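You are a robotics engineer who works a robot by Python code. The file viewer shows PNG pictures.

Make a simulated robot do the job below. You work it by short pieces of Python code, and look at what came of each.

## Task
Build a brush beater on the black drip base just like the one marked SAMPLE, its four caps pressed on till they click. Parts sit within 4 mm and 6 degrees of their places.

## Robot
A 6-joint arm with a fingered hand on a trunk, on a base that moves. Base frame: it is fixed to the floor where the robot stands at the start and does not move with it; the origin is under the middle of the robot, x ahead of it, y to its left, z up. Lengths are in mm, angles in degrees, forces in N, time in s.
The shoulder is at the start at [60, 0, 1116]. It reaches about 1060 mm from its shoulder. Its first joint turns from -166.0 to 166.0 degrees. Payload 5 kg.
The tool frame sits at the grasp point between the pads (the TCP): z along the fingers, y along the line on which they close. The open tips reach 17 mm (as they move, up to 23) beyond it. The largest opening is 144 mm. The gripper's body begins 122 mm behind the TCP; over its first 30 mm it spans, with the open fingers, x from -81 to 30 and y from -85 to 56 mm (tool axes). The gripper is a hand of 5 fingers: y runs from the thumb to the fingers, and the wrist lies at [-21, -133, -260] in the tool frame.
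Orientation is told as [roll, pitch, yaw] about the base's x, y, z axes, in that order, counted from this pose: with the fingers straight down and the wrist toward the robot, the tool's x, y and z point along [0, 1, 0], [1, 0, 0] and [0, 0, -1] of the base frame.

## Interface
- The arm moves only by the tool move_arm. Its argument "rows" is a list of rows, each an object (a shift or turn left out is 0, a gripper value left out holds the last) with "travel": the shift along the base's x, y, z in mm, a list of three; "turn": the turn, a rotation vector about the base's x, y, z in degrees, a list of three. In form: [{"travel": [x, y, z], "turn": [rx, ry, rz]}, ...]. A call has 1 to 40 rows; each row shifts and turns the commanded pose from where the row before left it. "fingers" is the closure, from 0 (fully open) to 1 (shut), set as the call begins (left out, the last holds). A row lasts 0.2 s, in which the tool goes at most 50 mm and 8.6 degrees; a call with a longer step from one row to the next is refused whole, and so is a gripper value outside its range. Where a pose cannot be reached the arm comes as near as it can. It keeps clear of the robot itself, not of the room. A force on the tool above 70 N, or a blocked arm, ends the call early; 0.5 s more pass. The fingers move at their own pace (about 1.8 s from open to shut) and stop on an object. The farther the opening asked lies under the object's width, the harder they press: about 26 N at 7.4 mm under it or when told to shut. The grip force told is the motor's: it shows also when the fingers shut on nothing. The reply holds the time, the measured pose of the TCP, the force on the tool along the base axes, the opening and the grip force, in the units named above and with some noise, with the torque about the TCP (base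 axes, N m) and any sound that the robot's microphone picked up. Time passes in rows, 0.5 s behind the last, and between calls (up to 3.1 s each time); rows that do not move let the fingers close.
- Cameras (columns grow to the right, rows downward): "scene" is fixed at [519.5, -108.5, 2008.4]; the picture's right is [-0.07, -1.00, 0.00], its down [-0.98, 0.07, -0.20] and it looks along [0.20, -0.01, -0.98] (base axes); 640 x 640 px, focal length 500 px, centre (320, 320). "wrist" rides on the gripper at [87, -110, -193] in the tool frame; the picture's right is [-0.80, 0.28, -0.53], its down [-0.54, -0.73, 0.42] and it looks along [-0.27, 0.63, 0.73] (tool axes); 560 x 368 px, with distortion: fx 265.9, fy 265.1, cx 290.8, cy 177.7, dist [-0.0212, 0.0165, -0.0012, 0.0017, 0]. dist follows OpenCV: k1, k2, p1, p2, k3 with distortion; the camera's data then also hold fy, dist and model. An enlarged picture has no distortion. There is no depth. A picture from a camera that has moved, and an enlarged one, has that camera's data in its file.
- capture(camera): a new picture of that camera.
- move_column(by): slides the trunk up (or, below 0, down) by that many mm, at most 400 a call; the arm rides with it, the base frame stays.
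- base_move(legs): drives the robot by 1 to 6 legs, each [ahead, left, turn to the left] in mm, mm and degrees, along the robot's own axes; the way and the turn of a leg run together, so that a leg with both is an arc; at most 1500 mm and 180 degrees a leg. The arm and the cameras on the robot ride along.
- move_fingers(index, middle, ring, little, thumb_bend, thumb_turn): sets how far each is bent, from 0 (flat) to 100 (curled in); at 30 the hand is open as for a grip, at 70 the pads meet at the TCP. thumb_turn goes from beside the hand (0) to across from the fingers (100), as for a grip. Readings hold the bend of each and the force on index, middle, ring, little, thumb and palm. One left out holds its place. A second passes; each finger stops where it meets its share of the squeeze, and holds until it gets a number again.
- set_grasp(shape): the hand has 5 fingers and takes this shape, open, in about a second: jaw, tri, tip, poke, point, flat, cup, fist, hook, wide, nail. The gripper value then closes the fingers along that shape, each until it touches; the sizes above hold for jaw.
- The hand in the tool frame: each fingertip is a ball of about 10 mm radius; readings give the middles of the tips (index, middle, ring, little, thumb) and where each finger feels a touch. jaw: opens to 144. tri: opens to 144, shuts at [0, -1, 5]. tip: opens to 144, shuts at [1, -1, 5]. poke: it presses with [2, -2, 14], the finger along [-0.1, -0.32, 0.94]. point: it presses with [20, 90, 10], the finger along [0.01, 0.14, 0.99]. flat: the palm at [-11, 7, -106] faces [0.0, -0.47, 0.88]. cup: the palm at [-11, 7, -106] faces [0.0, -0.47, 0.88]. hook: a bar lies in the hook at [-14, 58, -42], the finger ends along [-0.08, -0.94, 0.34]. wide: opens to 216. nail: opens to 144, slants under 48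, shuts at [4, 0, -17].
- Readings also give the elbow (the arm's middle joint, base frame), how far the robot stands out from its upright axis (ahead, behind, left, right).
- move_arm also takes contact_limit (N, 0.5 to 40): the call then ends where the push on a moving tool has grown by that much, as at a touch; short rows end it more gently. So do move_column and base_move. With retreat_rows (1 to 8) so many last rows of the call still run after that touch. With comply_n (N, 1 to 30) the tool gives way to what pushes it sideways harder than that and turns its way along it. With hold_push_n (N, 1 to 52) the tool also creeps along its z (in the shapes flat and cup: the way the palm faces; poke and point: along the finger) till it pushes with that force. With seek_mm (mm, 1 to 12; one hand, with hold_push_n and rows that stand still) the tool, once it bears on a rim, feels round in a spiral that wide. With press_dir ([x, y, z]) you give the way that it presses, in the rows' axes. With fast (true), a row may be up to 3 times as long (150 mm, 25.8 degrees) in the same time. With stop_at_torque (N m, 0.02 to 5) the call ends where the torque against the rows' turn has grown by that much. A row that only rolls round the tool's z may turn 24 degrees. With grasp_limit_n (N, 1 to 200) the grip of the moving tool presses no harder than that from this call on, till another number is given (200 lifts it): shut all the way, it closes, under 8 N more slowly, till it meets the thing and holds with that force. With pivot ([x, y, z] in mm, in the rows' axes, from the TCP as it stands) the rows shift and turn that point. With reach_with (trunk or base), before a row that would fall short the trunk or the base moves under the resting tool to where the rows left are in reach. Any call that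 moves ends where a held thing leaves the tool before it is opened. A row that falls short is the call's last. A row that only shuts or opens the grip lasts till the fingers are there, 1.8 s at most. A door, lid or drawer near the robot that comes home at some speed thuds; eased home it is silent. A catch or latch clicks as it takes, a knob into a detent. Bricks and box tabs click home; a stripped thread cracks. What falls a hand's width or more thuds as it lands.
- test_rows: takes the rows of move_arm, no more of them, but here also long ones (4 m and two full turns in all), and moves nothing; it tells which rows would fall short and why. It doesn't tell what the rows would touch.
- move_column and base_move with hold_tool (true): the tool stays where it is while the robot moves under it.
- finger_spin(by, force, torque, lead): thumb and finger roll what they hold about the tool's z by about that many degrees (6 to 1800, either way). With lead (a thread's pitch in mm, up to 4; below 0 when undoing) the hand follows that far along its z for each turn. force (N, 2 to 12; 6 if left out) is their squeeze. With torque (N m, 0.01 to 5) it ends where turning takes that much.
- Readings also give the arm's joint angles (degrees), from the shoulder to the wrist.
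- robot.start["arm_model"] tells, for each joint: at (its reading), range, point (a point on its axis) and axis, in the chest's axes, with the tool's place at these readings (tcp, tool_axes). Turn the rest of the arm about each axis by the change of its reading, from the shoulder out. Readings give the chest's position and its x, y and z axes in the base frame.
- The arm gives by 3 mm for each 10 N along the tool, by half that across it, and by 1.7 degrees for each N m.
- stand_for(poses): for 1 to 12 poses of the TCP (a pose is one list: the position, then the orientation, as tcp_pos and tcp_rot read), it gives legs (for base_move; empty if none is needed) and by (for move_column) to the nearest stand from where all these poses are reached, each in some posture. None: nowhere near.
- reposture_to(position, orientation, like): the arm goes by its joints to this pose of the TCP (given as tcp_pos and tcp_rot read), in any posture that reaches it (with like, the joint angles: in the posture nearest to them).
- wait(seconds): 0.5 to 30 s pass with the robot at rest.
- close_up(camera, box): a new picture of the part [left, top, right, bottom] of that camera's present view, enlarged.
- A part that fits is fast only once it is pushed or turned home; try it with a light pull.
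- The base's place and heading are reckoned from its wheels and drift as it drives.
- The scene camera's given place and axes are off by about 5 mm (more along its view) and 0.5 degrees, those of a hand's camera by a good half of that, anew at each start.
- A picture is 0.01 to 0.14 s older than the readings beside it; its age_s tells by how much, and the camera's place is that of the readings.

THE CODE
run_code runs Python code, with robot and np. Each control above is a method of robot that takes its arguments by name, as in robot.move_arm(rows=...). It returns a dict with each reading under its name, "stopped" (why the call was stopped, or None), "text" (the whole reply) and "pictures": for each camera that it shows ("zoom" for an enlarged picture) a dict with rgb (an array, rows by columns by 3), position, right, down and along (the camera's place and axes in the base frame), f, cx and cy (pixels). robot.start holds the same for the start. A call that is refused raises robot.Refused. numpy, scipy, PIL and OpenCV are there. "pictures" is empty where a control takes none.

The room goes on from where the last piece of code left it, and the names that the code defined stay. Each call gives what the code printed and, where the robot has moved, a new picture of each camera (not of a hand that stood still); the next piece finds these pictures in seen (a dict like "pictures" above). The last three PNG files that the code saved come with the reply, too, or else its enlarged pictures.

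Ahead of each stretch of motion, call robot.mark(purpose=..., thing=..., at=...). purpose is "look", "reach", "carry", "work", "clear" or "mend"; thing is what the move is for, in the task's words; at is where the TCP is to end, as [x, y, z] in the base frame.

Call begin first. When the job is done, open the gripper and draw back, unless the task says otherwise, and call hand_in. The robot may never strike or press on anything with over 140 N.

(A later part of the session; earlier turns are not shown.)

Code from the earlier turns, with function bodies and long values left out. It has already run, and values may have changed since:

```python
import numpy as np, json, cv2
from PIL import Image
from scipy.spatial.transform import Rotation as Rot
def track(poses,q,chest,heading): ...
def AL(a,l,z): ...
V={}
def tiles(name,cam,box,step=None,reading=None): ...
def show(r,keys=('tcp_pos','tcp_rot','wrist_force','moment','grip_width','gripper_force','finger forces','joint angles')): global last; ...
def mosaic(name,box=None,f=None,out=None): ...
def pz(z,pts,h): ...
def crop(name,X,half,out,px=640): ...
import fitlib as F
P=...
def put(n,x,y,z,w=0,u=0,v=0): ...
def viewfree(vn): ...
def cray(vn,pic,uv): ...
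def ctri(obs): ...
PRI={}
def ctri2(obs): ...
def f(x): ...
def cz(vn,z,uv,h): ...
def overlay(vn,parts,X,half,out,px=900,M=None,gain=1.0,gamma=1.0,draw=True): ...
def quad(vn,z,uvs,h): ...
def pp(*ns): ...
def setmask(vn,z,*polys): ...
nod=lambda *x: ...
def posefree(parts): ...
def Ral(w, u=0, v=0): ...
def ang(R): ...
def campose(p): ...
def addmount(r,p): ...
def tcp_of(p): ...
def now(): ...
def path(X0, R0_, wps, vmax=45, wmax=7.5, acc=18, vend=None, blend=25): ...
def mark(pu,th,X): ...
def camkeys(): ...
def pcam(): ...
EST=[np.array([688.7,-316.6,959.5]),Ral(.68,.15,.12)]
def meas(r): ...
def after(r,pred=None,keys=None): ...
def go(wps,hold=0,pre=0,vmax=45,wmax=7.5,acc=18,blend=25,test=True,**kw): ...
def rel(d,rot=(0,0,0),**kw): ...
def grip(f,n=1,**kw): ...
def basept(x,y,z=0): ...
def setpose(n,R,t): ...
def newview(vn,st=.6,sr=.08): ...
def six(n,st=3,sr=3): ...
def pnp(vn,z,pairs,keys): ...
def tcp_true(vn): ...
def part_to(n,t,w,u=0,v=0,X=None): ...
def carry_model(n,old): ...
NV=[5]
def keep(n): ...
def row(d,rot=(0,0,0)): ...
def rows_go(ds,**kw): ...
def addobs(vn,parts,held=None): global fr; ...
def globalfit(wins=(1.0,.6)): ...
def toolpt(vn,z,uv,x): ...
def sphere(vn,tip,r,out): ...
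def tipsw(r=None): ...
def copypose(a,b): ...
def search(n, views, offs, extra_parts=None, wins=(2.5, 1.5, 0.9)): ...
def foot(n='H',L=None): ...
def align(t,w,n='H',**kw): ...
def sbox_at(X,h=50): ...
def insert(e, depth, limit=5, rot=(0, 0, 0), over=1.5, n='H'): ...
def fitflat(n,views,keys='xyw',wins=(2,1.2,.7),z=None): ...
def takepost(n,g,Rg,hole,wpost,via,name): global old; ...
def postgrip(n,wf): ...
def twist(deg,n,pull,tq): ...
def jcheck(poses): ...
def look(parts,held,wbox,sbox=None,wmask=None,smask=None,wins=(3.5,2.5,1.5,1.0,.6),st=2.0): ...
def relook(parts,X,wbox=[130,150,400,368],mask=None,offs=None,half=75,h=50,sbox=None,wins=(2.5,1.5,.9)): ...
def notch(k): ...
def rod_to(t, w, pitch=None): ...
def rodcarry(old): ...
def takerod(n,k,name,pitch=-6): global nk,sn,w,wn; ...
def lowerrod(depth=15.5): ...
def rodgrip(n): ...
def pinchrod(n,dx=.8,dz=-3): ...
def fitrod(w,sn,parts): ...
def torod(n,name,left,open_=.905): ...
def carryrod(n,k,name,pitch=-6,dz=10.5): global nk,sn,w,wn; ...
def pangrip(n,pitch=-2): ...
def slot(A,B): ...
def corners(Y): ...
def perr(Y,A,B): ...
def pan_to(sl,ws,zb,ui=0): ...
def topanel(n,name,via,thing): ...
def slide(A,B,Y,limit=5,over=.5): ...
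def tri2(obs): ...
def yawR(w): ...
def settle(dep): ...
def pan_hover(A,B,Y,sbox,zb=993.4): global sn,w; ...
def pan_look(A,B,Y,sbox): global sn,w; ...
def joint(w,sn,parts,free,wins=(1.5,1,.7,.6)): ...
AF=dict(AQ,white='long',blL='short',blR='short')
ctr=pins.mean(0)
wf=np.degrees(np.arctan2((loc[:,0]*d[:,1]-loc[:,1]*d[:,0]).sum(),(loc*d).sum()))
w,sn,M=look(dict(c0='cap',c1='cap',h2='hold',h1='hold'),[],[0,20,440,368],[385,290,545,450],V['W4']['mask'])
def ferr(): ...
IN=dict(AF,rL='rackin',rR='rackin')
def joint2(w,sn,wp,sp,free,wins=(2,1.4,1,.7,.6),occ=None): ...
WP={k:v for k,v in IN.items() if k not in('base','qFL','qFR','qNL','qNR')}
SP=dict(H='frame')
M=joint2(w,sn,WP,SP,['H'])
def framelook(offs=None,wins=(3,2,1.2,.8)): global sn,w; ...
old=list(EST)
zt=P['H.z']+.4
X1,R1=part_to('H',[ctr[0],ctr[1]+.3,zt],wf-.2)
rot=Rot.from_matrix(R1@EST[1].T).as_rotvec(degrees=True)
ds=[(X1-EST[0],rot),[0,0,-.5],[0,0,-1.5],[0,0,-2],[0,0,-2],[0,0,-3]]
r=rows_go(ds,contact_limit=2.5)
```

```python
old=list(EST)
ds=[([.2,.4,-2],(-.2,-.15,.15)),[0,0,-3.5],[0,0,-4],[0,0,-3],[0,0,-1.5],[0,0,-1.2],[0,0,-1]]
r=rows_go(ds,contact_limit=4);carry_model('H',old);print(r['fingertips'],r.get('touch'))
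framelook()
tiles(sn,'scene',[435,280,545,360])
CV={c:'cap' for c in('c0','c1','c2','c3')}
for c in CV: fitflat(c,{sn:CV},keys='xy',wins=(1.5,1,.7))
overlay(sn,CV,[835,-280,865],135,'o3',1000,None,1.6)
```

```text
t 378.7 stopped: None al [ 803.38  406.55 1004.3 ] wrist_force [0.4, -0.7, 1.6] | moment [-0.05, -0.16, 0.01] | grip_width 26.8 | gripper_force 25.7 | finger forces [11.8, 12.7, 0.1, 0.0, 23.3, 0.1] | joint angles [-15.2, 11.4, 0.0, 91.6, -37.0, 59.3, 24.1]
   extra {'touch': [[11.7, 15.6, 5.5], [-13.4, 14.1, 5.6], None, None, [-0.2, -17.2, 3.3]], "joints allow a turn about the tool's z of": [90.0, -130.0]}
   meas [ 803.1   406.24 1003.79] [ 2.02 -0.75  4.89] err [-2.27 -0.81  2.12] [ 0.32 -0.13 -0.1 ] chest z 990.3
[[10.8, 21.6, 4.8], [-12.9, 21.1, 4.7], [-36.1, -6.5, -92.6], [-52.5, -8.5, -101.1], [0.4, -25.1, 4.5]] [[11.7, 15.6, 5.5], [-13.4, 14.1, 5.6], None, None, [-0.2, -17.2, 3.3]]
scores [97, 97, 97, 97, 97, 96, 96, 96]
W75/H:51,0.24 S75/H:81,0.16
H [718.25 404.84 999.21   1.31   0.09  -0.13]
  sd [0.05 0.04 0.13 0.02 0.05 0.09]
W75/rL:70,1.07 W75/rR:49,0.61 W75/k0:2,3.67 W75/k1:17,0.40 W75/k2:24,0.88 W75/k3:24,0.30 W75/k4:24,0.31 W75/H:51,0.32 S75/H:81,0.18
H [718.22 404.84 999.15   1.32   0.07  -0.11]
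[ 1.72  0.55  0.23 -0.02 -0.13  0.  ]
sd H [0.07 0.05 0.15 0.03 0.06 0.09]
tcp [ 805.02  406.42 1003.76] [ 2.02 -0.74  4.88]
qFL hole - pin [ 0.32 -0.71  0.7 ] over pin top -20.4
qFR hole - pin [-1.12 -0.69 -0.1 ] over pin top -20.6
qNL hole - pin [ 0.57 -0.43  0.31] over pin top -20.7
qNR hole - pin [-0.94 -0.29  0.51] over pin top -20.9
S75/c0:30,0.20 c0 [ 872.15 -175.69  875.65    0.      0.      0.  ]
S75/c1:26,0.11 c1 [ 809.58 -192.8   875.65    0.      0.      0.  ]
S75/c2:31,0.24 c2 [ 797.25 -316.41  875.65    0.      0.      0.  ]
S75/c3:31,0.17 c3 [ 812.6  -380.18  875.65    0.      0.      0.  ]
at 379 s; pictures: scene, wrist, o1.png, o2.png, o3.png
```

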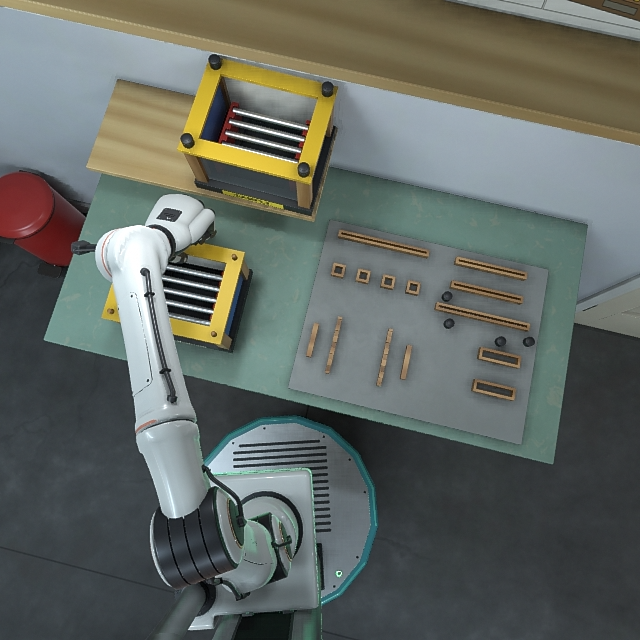

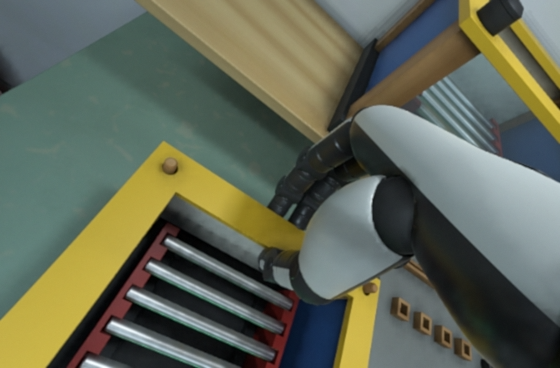

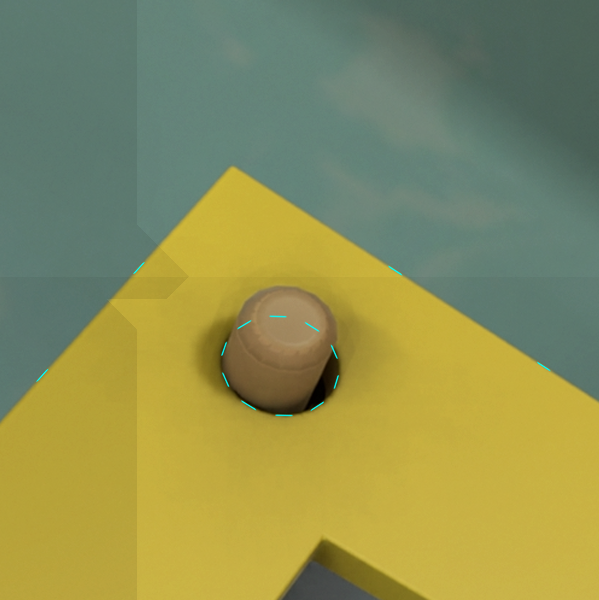

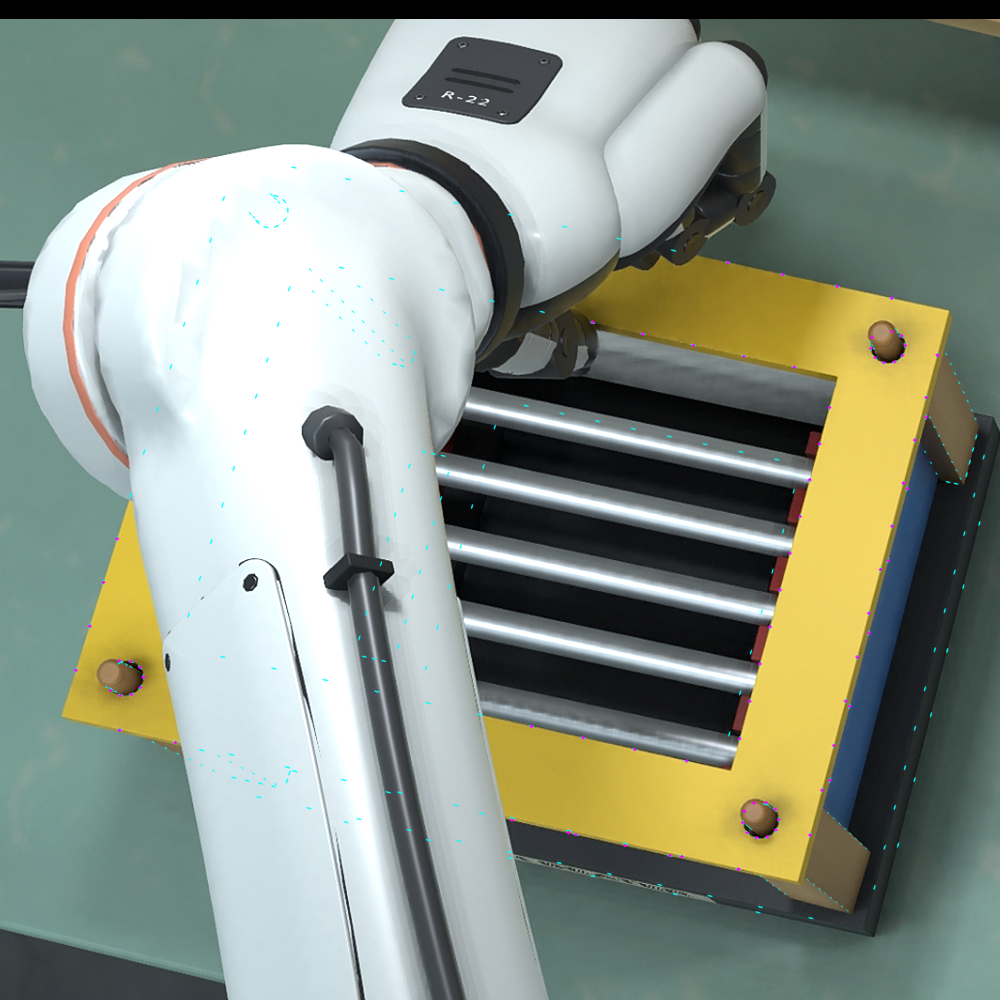

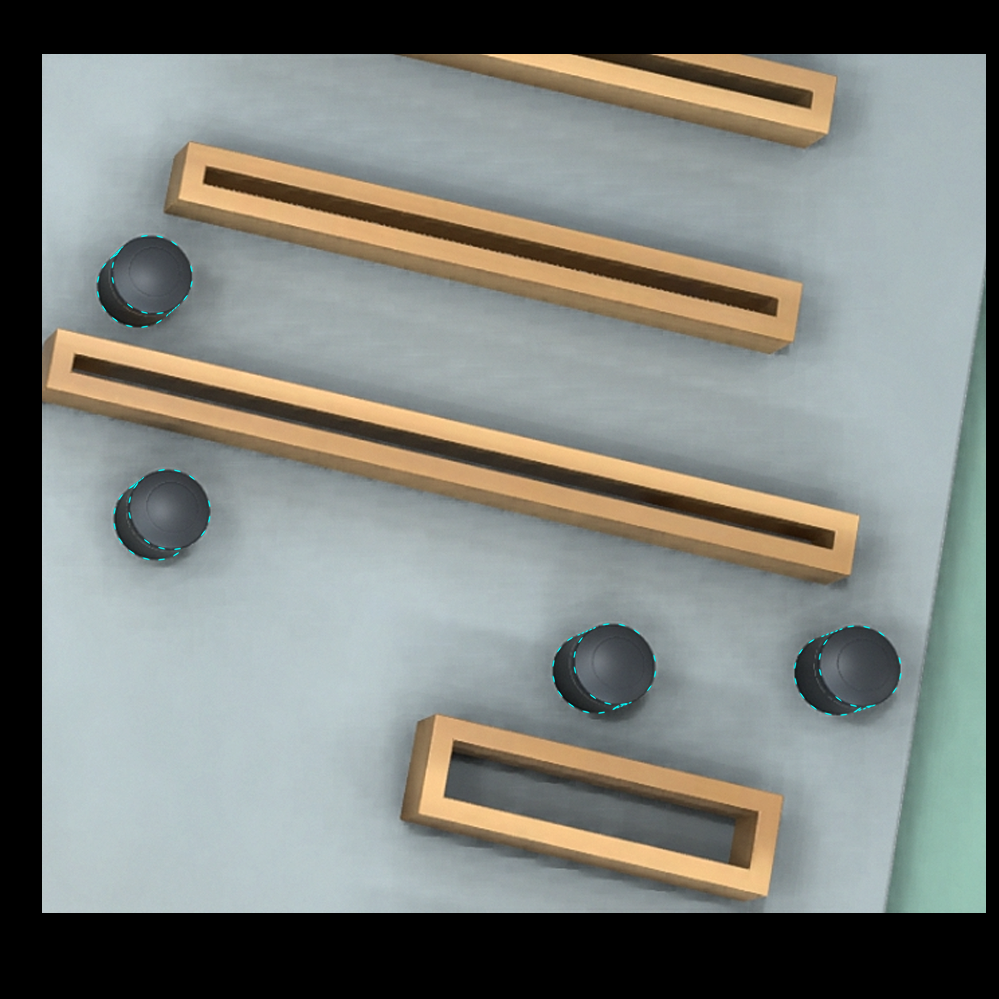

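```python
copypose('frame','H')
overlay('W70',dict(c1='cap'),F.pose(P,'c1')[1]+[0,0,-11],20,'o1',700,None,2.6,.8)
overlay('W58',dict(c2='cap'),F.pose(P,'c2')[1]+[0,0,-11],20,'o2',700,None,2.6,.8)
p=robot.close_up(camera='wrist',box=[455,0,545,60])['pictures']['zoom'];Image.fromarray((255*np.clip(1.6*(p['rgb']/255.)**.8,0,1)).astype(np.uint8)).resize((1080,720),Image.LANCZOS).save('o3.png')
```

```text
at 379 s; pictures: o1.png, o2.png, o3.png
```

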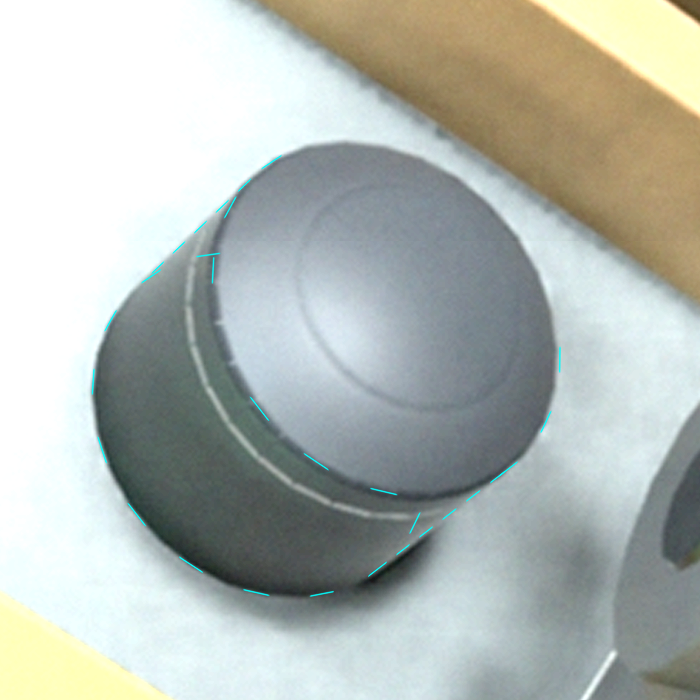

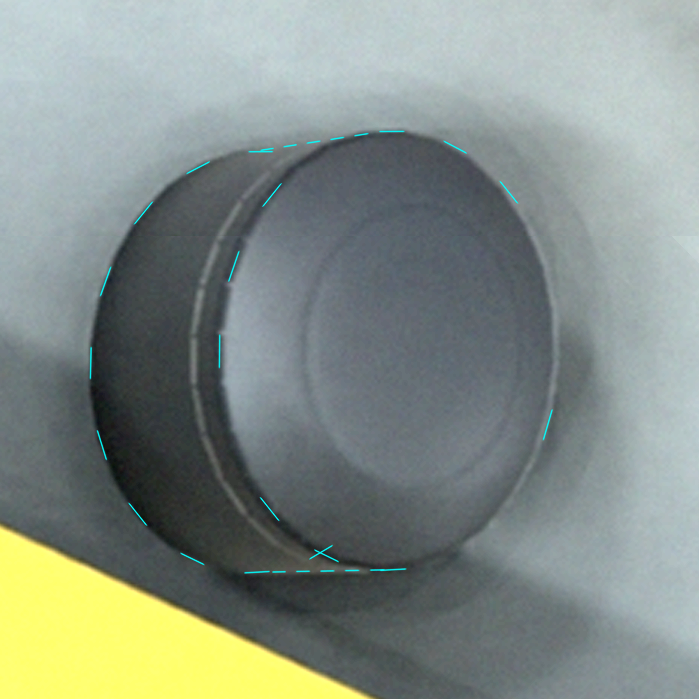

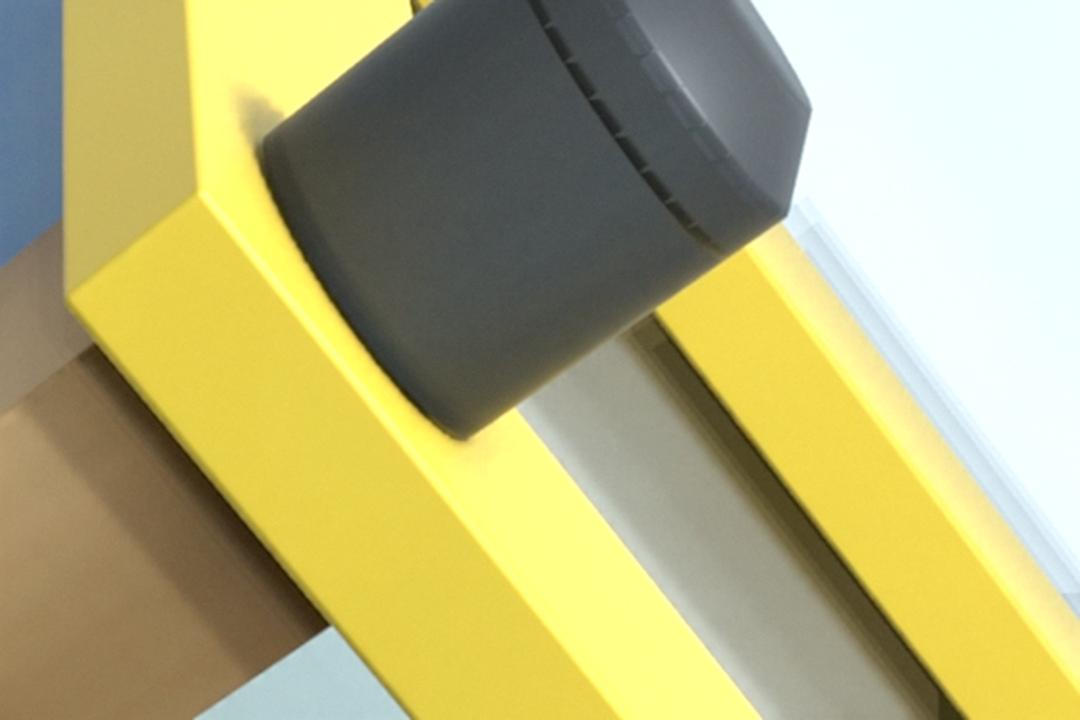

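```python
overlay('S75',{},[865,-180,865],55,'o1',900,None,1.3);overlay('W69',{},[865,-180,865],55,'o2',900,None,1.6)
overlay('S75',{},[805,-350,865],65,'o3',900,None,1.3)
```

```text
at 379 s; pictures: o1.png, o2.png, o3.png
```

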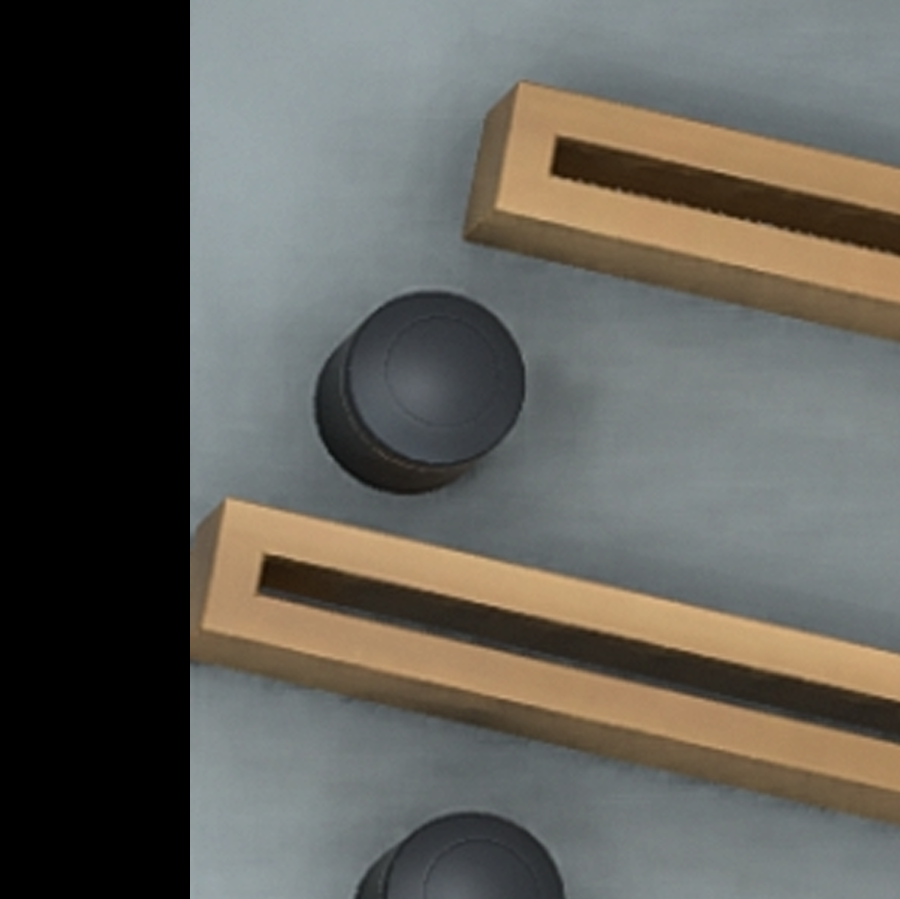

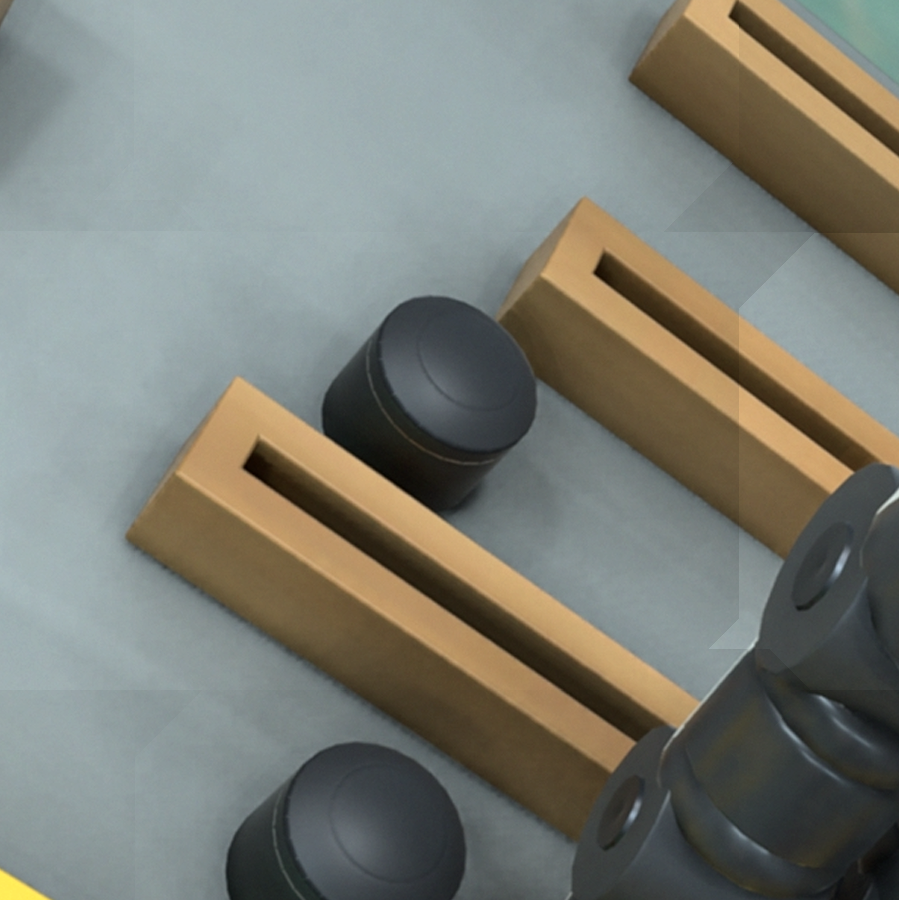

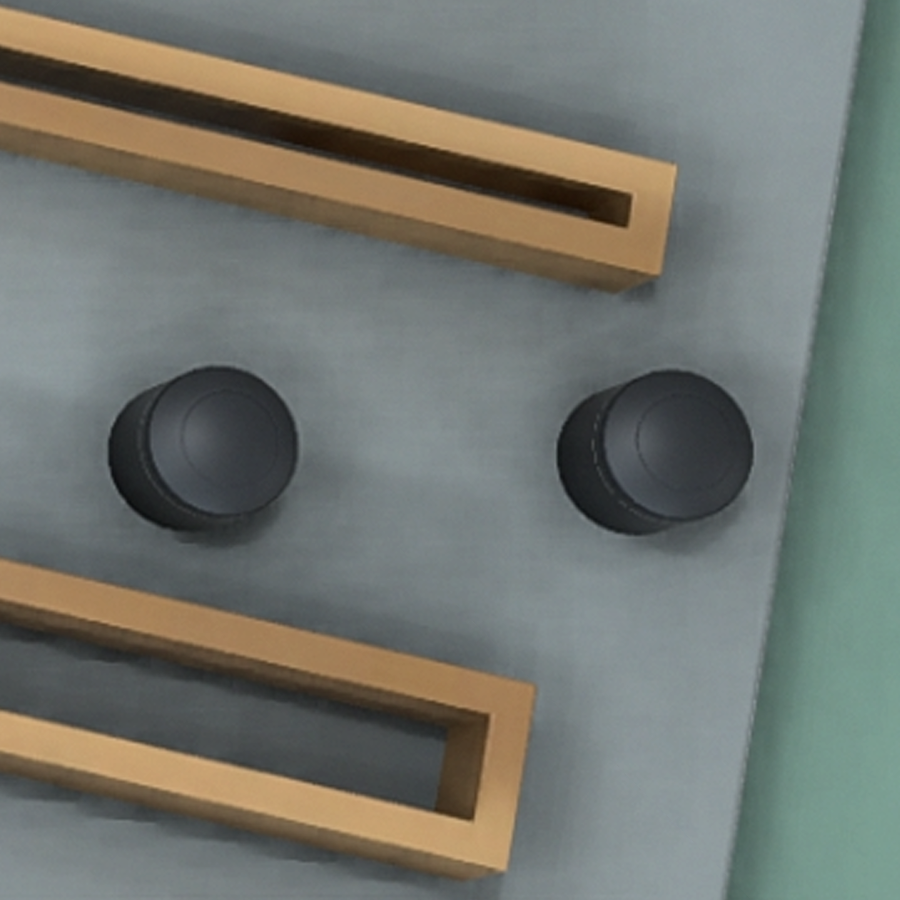

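```python
for nm,a,b in(('glass far-left',(227,498),(238,377)),('glass near-left',(202,628),(177,473)),('bl1 near-left',(496,208),(542,274)),('bl1 far-left',(520,81),(585,198)),('cap top ctr',(441,371),(465,360))):
    X,e=ctri([('S75','o1',a),('W69','o2',b)]);print(nm,X,np.abs(e).max().round(2))
for nm,a,z in(('glass near-right',(661,275),869),('glass far-right',(676,165),869),('rack far-right',(536,686),869),('tray edge',(800,420),853.2)):
    print(nm,cz('S75','o3',a,z))
for c in CV:
    for yw in (90,75,60,-90,-60):
        t=F.pose(P,c)[1]*[1,1,0]+[0,0,877];R=Ral(yw,0,0)
        wps=[(EST[0]+[0,0,50],EST[1]),((800,60,1050),Ral(yw*.6,0,0)),(t+[0,0,80],R),(t,R)]
        rows=path(*EST,wps,150,25,100,blend=5);print(c,yw,robot.test_rows(rows=rows)['text'].split('\n')[0][:200])
```

```text
glass far-left [ 851.32 -154.01  869.01] 0.03
glass near-left [ 834.63 -154.19  869.3 ] 0.01
bl1 near-left [ 894.99 -178.66  869.15] 0.06
bl1 far-left [ 911.6  -178.6   868.91] 0.07
cap top ctr [ 872.43 -175.41  871.61] 0.23
glass near-right [ 836.7  -373.93  869.  ]
glass far-right [ 853.23 -373.4   869.  ]
rack far-right [ 773.31 -366.29  869.  ]
tray edge [ 824.69 -403.2   853.2 ]
c0 90 would fall short: row 6, 7 (row 6: joint 6 at its end (1 is at the shoulder); short by 20.0 mm and 3.0 degrees; the last pose is in reach with the trunk moved by 50.0 mm; with reach_with the robot loo
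c0 75 every row is in reach
c0 60 every row is in reach
c0 -90 every row is in reach
c0 -60 every row is in reach
c1 90 would fall short: row 6 (row 6: joint 6 at its end (1 is at the shoulder); short by 10.0 mm and 1.0 degrees; another posture of the arm reaches the last pose; with reach_with the robot looks for a pla
c1 75 every row is in reach
c1 60 every row is in reach
c1 -90 every row is in reach
c1 -60 every row is in reach
c2 90 would fall short: row 6, 7 (row 6: joint 6 at its end (1 is at the shoulder); short by 96.0 mm and 9.0 degrees; no clear posture reaches the last pose from here; it does with the base 71.0 mm ahead an
c2 75 would fall short: row 6, 7 (row 6: joint 6 at its end (1 is at the shoulder); short by 30.0 mm and 2.0 degrees; the last pose is in reach with the trunk moved by 100.0 mm; with reach_with the robot lo
c2 60 every row is in reach
c2 -90 every row is in reach
c2 -60 every row is in reach
c3 90 would fall short: row 6, 7, 8 (row 6: joint 6 at its end (1 is at the shoulder); short by 38.0 mm and 3.0 degrees; no clear posture reaches the last pose from here; it does with the base 0.0 mm ahead 
c3 75 would fall short: row 7, 8 (row 7: the arm is stretched; short by 117.0 mm and 7.0 degrees; no clear posture reaches the last pose from here; it does with the base 0.0 mm ahead and -200.0 to the left;
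c3 60 would fall short: row 7, 8 (row 7: the arm is stretched; short by 75.0 mm and 4.0 degrees; no clear posture reaches the last pose from here; it does with the base 0.0 mm ahead and -100.0 to the left a
c3 -90 every row is in reach
c3 -60 every row is in reach
at 379 s; pictures: scene, wrist
```

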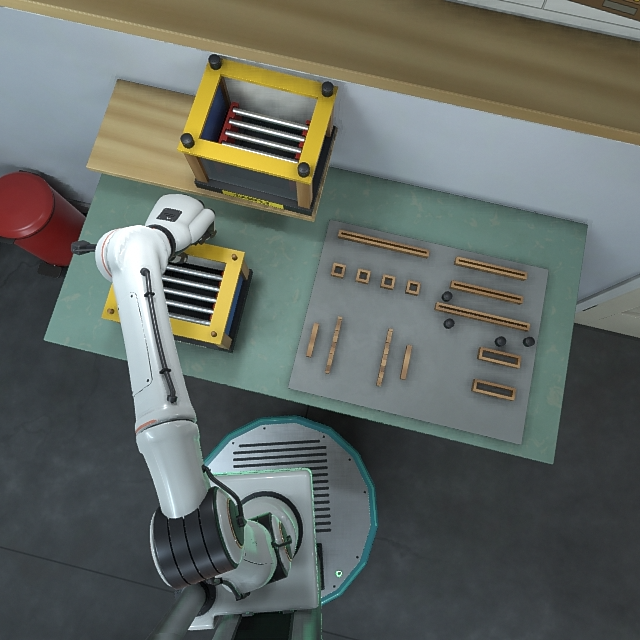

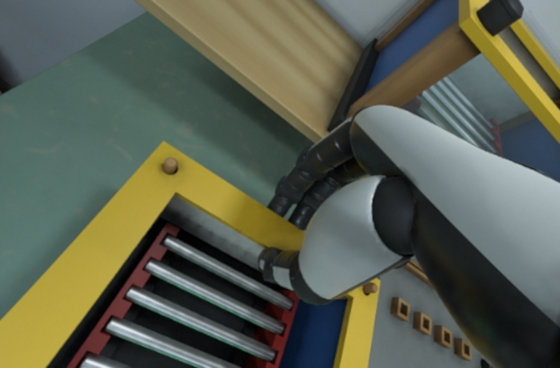

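```python
def dbox(p,a0,a1,l0,l1):
    q=F.rv((0,0,-.5))[:2,:2]@(p[:2]-[a0,l1]);return np.hypot(max(-q[0],0,q[0]-(a1-a0)),max(q[1],0,(l0-l1)-q[1]))
BX=[(834.6,851.3,-373.6,-154),(895,911.6,-348,-178.6),(745.5,772.5,-366.3,-273)]
for c in CV:
    t=F.pose(P,c)[1];out=[]
    for yw in range(-120,91,10):
        R=Ral(yw);X=t-R@[0,1.6,0]
        cl=min(dbox(X+R@q,*b)-rr for q,rr in(([12,21.3,0],10),([-12,21.3,0],10),([0,-22.8,0],11),([12,15,0],10),([-12,15,0],10)) for b in BX)
        out.append(f'{yw}:{cl:.0f}')
    print(c,' '.join(out))
for n in('qFL','qFR','qNL','qNR'):
    t=F.pose(P,n)[1]*[1,1,0]+[0,0,1022];out=[]
    for yw in(-90,-70,-45,-20,0,30,60,75):
        R=Ral(yw);wps=[(EST[0]+[0,0,50],EST[1]),(t+[0,0,45],R),(t,R)]
        out.append(f"{yw}:{'ok' if 'every row' in robot.test_rows(rows=path(*EST,wps,150,25,100,blend=5))['text'] else 'NO'}")
    print(n,out)
```

```text
c0 -120:-10 -110:-7 -100:-5 -90:-2 -80:-2 -70:-5 -60:-7 -50:-9 -40:-10 -30:-11 -20:-11 -10:-11 0:-11 10:-11 20:-11 30:-11 40:-9 50:-6 60:-3 70:1 80:1 90:-1
c1 -120:2 -110:6 -100:6 -90:3 -80:0 -70:-3 -60:-5 -50:-6 -40:-7 -30:-8 -20:-7 -10:-6 0:-4 10:-6 20:-7 30:-8 40:-7 50:-7 60:-5 70:-3 80:-0 90:3
c2 -120:-6 -110:-4 -100:-1 -90:2 -80:5 -70:5 -60:1 -50:-2 -40:-5 -30:-8 -20:-9 -10:-11 0:-11 10:-11 20:-10 30:-8 40:-5 50:-2 60:1 70:5 80:5 90:2
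c3 -120:1 -110:4 -100:9 -90:13 -80:10 -70:7 -60:4 -50:1 -40:-2 -30:-4 -20:-8 -10:-8 0:-6 10:-3 20:-1 30:-3 40:-7 50:-8 60:-6 70:-4 80:-1 90:2
qFL ['-90:NO', '-70:NO', '-45:ok', '-20:ok', '0:ok', '30:ok', '60:ok', '75:ok']
qFR ['-90:ok', '-70:ok', '-45:ok', '-20:ok', '0:ok', '30:ok', '60:ok', '75:ok']
qNL ['-90:NO', '-70:ok', '-45:ok', '-20:ok', '0:ok', '30:ok', '60:ok', '75:ok']
qNR ['-90:ok', '-70:ok', '-45:ok', '-20:ok', '0:ok', '30:ok', '60:ok', '75:ok']
at 379 s; pictures: scene, wrist
```

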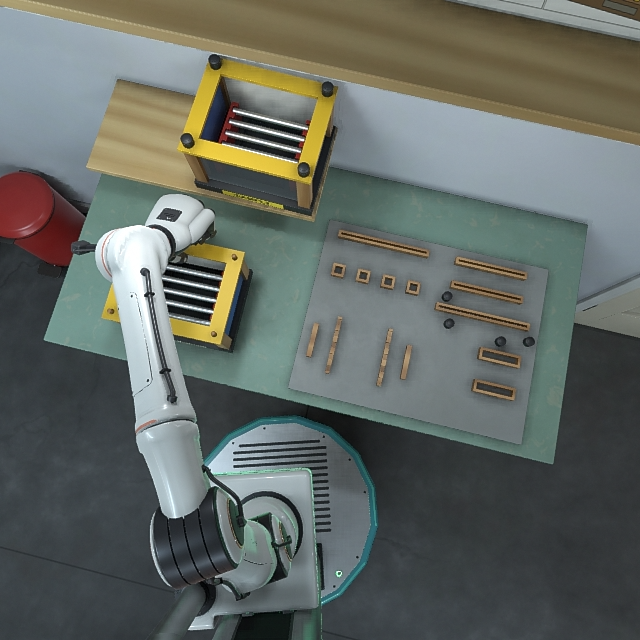

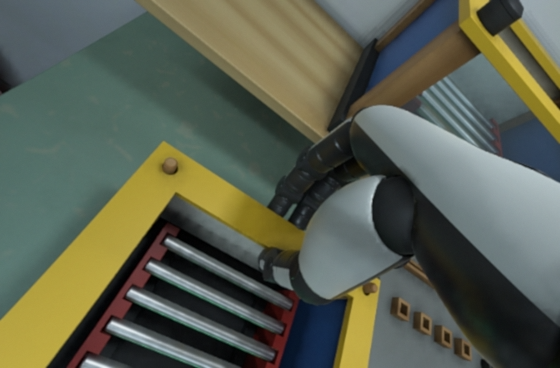

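```python
if 'geom0' not in globals(): geom0=F.geom
def geom1(kind,p,c):
    e=F.E()
    if kind=='cap2':
        r=p['cr'];e.cyl((0,0,1),(0,0,15.5),r,c,6);e.circ(0,0,.2,r-.1,24);e.circ(0,0,16.3,r,24);e.box(0,0,r*.72,r*.72,0,17)
    elif kind=='pin':
        e.cyl((0,0,-12.5),(0,0,-3),p['pr'],c,5);e.circ(0,0,0,p['ptr'],12);e.box(0,0,2.2,2.2,-13,0)
    elif kind[:2]=='bx':
        X,Y=dict(G=(8.35,109.8),B=(8.35,84.8),R=(13.55,46.6))[kind[2]];n=int(Y/7)
        e.rect(0,0,X,Y,0,3,n);e.rect(0,0,X,Y,-15.8,3,n);e.vert(0,0,X,Y,0,-15.8,2);e.box(0,0,X,Y,0,-15.8)
    else: return geom0(kind,p,c)
    return np.vstack(e.P),np.vstack(e.T),e.B
F.geom=geom1;P['ptr']=3.1
put('bG',844,-263.9,869,.5);put('bB',904,-263.4,869,.5);put('bB2',964,-263,869,.5);put('bR',759.4,-319.8,869,.5);put('bR2',684,-320,869,.5)
TB=dict(bG='bxG',bB='bxB',bB2='bxB',bR='bxR',bR2='bxR')
tiles('S75','scene',[435,245,545,405])
for c in CV:
    put('C'+c[1],P[c+'.x'],P[c+'.y'],853.35);TB['C'+c[1]]='cap2'
for n in TB: fitflat(n,{'S75':TB},keys='xy' if n[0]=='C' else 'xyw',wins=(2,1.2,.7))
overlay('S75',TB,[825,-280,865],170,'o1',900,None,1.3)
for n in('FL','FR','NL','NR'): put('n'+n,P['q'+n+'.x'],P['q'+n+'.y'],1012.1)
PN={'n'+n:'pin' for n in('FL','FR','NL','NR')}
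for n in('nFR','nNL','nNR'): fitflat(n,{'S75':dict(PN,frame='frame')},keys='xy',wins=(1.5,1,.6))
overlay('S75',dict(PN,frame='frame'),F.pose(P,'nNR')[1],18,'o2',600);overlay('W75',dict(PN,frame='frame'),F.pose(P,'nFL')[1],18,'o3',600)
```

```text
S75/bG:53,0.07 bG [ 843.93 -263.89  869.      0.49    0.      0.  ]
S75/bB:51,0.09 bB [ 903.96 -263.34  869.      0.48    0.      0.  ]
S75/bB2:50,0.12 bB2 [ 963.99 -262.83  869.      0.47    0.      0.  ]
S75/bR:32,0.36 bR [ 759.37 -319.44  869.      0.61    0.      0.  ]
S75/bR2:33,0.42 bR2 [ 684.4  -320.07  869.      0.58    0.      0.  ]
S75/C0:41,0.22 C0 [ 872.08 -175.65  853.35    0.      0.      0.  ]
S75/C1:36,0.18 C1 [ 809.54 -192.75  853.35    0.      0.      0.  ]
S75/C2:39,0.23 C2 [ 797.23 -316.32  853.35    0.      0.      0.  ]
S75/C3:43,0.21 C3 [ 812.55 -380.09  853.35    0.      0.      0.  ]
S75/nFR:22,0.89 nFR [ 804.57  299.5  1012.1     0.      0.      0.  ]
S75/nNL:22,0.26 nNL [ 631.99  510.77 1012.1     0.      0.      0.  ]
S75/nNR:22,0.20 nNR [ 638.4   294.74 1012.1     0.      0.      0.  ]
at 379 s; pictures: o1.png, o2.png, o3.png
```

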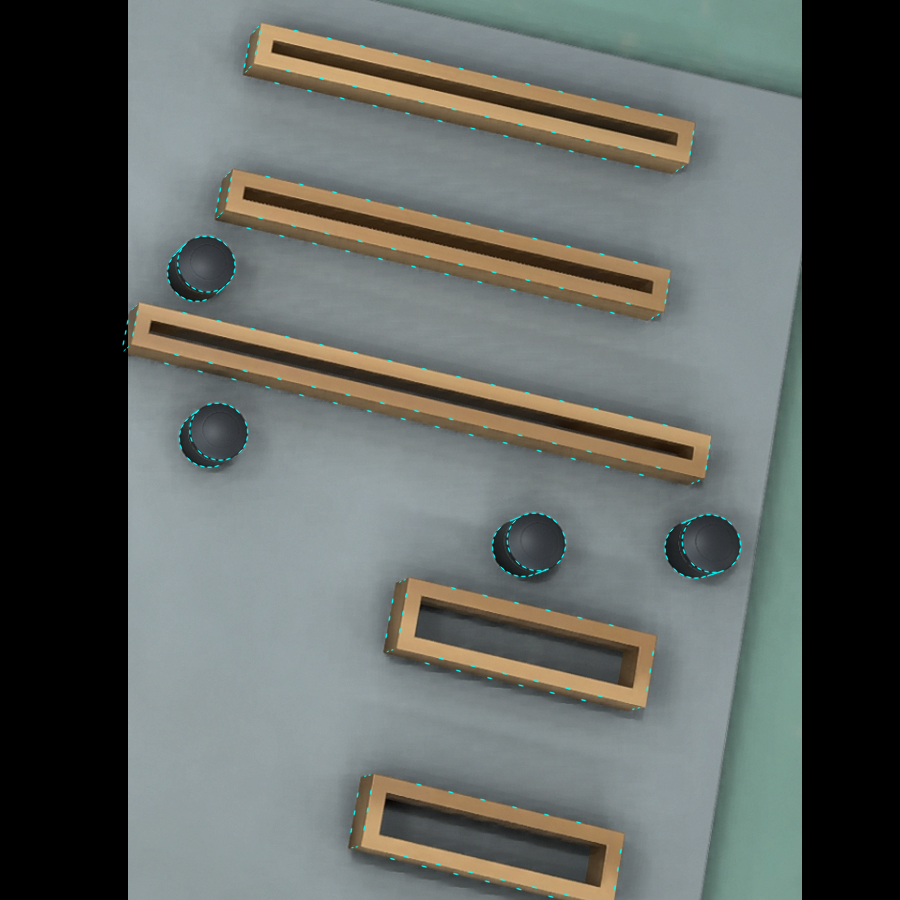

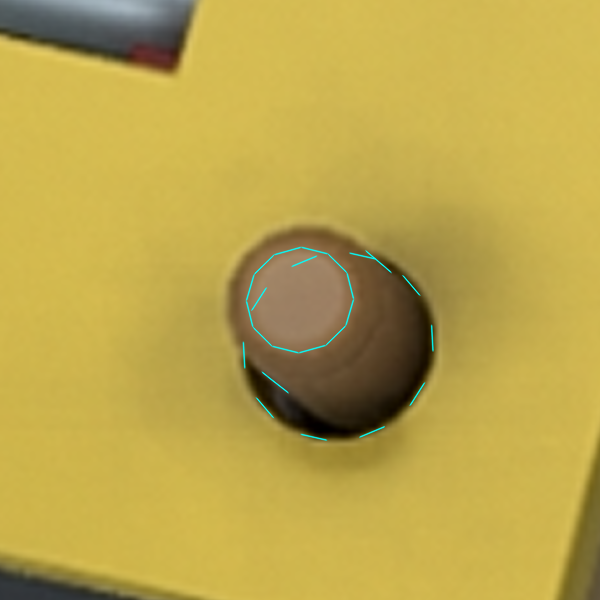

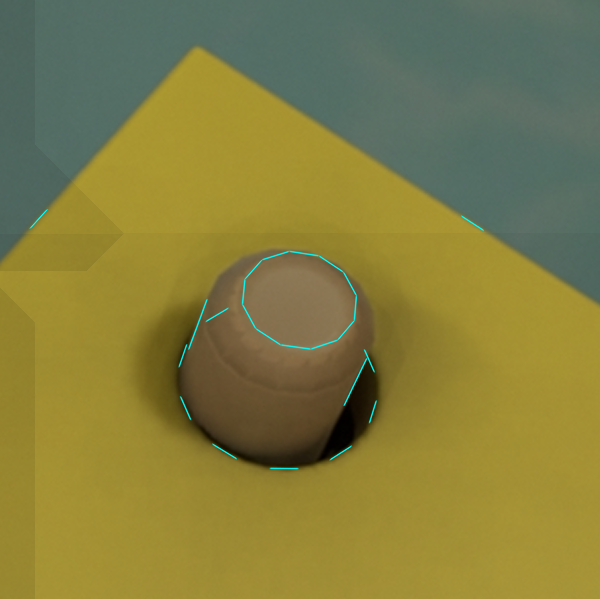

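```python
def capgrip(c,yw):
    R=F.rv((0,0,yw))@Ral(0,0,-3);t=F.pose(P,c)[1];X=t-R@[.6,1.6,0];X[2]=876.4;X[:2]-=(R@[0,0,9.4])[:2];return X,R
def traylook(c):
    global w,sn
    w,sn,M=look(TB,[],[20,40,440,368],[95,215,260,360],V['W4']['mask'])
    overlay(w,TB,F.pose(P,c)[1]+[0,0,15],90,'o1',800,M,1.5);print(tipsw(),F.pose(P,c)[1])
def toplook(sn,pins):
    TP=dict(frame='frame',**{n:'pin' for n in pins});fitflat('frame',{sn:TP},keys='xyw',wins=(1.5,1,.6))
    for n in pins: fitflat(n,{sn:TP},keys='xy',wins=(1.2,.8,.6))
    overlay(sn,TP,ctr+[0,0,0],160,'o2',900)
mark('clear','yellow frame',EST[0]+[0,0,50])
grip(.72)
g,Rg=capgrip('C1',-100);mark('reach','cap',g);X=EST[0]
wps=[(X+[0,0,52],EST[1]),((800,200,1058),Ral(-22,0,2)),((805,-60,1010),Ral(-72,0,0)),(g+[0,12,70],Rg),(g+[0,0,21],Rg)]
r=go(wps,acc=13,blend=22,hold=1);print(r['fingertips'])
traylook('C1');toplook(sn,['nFL','nFR','nNL','nNR'])
```

```text
t 380.2 stopped: None al [ 803.55  407.34 1002.6 ] wrist_force [0.1, 0.0, 1.2] | moment [0.04, 0.01, -0.01] | grip_width 41.0 | gripper_force 0.1 | finger forces [0.0, 0.0, 0.0, 0.0, 0.1, 0.0] | joint angles [-15.2, 11.5, 0.0, 91.7, -37.0, 59.2, 24.3]
   extra {'mean force': [0.43, -0.38, 1.34], "joints allow a turn about the tool's z of": [90.0, -130.0]}
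   meas [ 803.52  406.84 1002.66] [ 2.03 -0.9   4.98] err [-1.5   0.42 -1.09] [-0.16  0.1   0.01] chest z 990.3
   tips [[11.8, 30.8, 5.5], [-12.3, 29.6, 4.8], [-35.5, -9.1, -80.8], [-51.9, -10.8, -91.4], [-0.1, -31.4, 3.7]]
t 385.4 stopped: None al [ 811.28 -188.52  899.1 ] wrist_force [-1.2, -0.3, -0.1] | moment [-0.04, -0.03, 0.02] | grip_width 41.0 | gripper_force 0.0 | finger forces [0.0, 0.0, 0.0, 0.0, 0.0, 0.1] | joint angles [31.8, 25.4, 0.0, 90.4, -67.0, 80.1, 81.3]
   extra {"joints allow a turn about the tool's z of": [70.0, -60.0]}
   meas [ 810.65 -187.84  898.44] [-99.62  -3.18   0.55] err [1.34 2.75 1.04] [-0.22  0.05  0.38] chest z 990.2
[[11.8, 30.8, 5.5], [-12.3, 29.6, 4.8], [-35.1, -10.2, -78.6], [-51.9, -11.5, -87.9], [-0.1, -31.4, 3.7]]
W76/bG:60,0.40 W76/bB:51,0.61 W76/bB2:51,0.22 W76/bR:4,1.29 W76/C0:43,0.96 W76/C1:23,1.13 W76/C2:33,0.44 W76/C3:44,0.46 | W76 [ 0.45 -1.63 -0.41  0.03  0.12 -0.02]
tcp by vision [ 810.03 -188.65  897.54] [-99.66  -3.08   0.67] est [ 810.65 -187.84  898.44] [-99.62  -3.18   0.55]
[[ 817.08 -221.6   891.12]
 [ 793.53 -216.34  891.81]
 [ 815.79 -158.28  889.53]] [ 809.54 -192.75  853.35]
S76/frame:133,0.19 frame [718.45 405.   999.15   1.32   0.07  -0.11]
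S76/nFL:22,0.60 nFL [ 797.96  515.05 1012.1     0.      0.      0.  ]
S76/nFR:22,0.67 nFR [ 804.6   299.26 1012.1     0.      0.      0.  ]
S76/nNL:22,0.34 nNL [ 632.1   510.73 1012.1     0.      0.      0.  ]
S76/nNR:22,0.18 nNR [ 638.39  294.73 1012.1     0.      0.      0.  ]
at 385 s; pictures: scene, wrist, o1.png, o2.png
```

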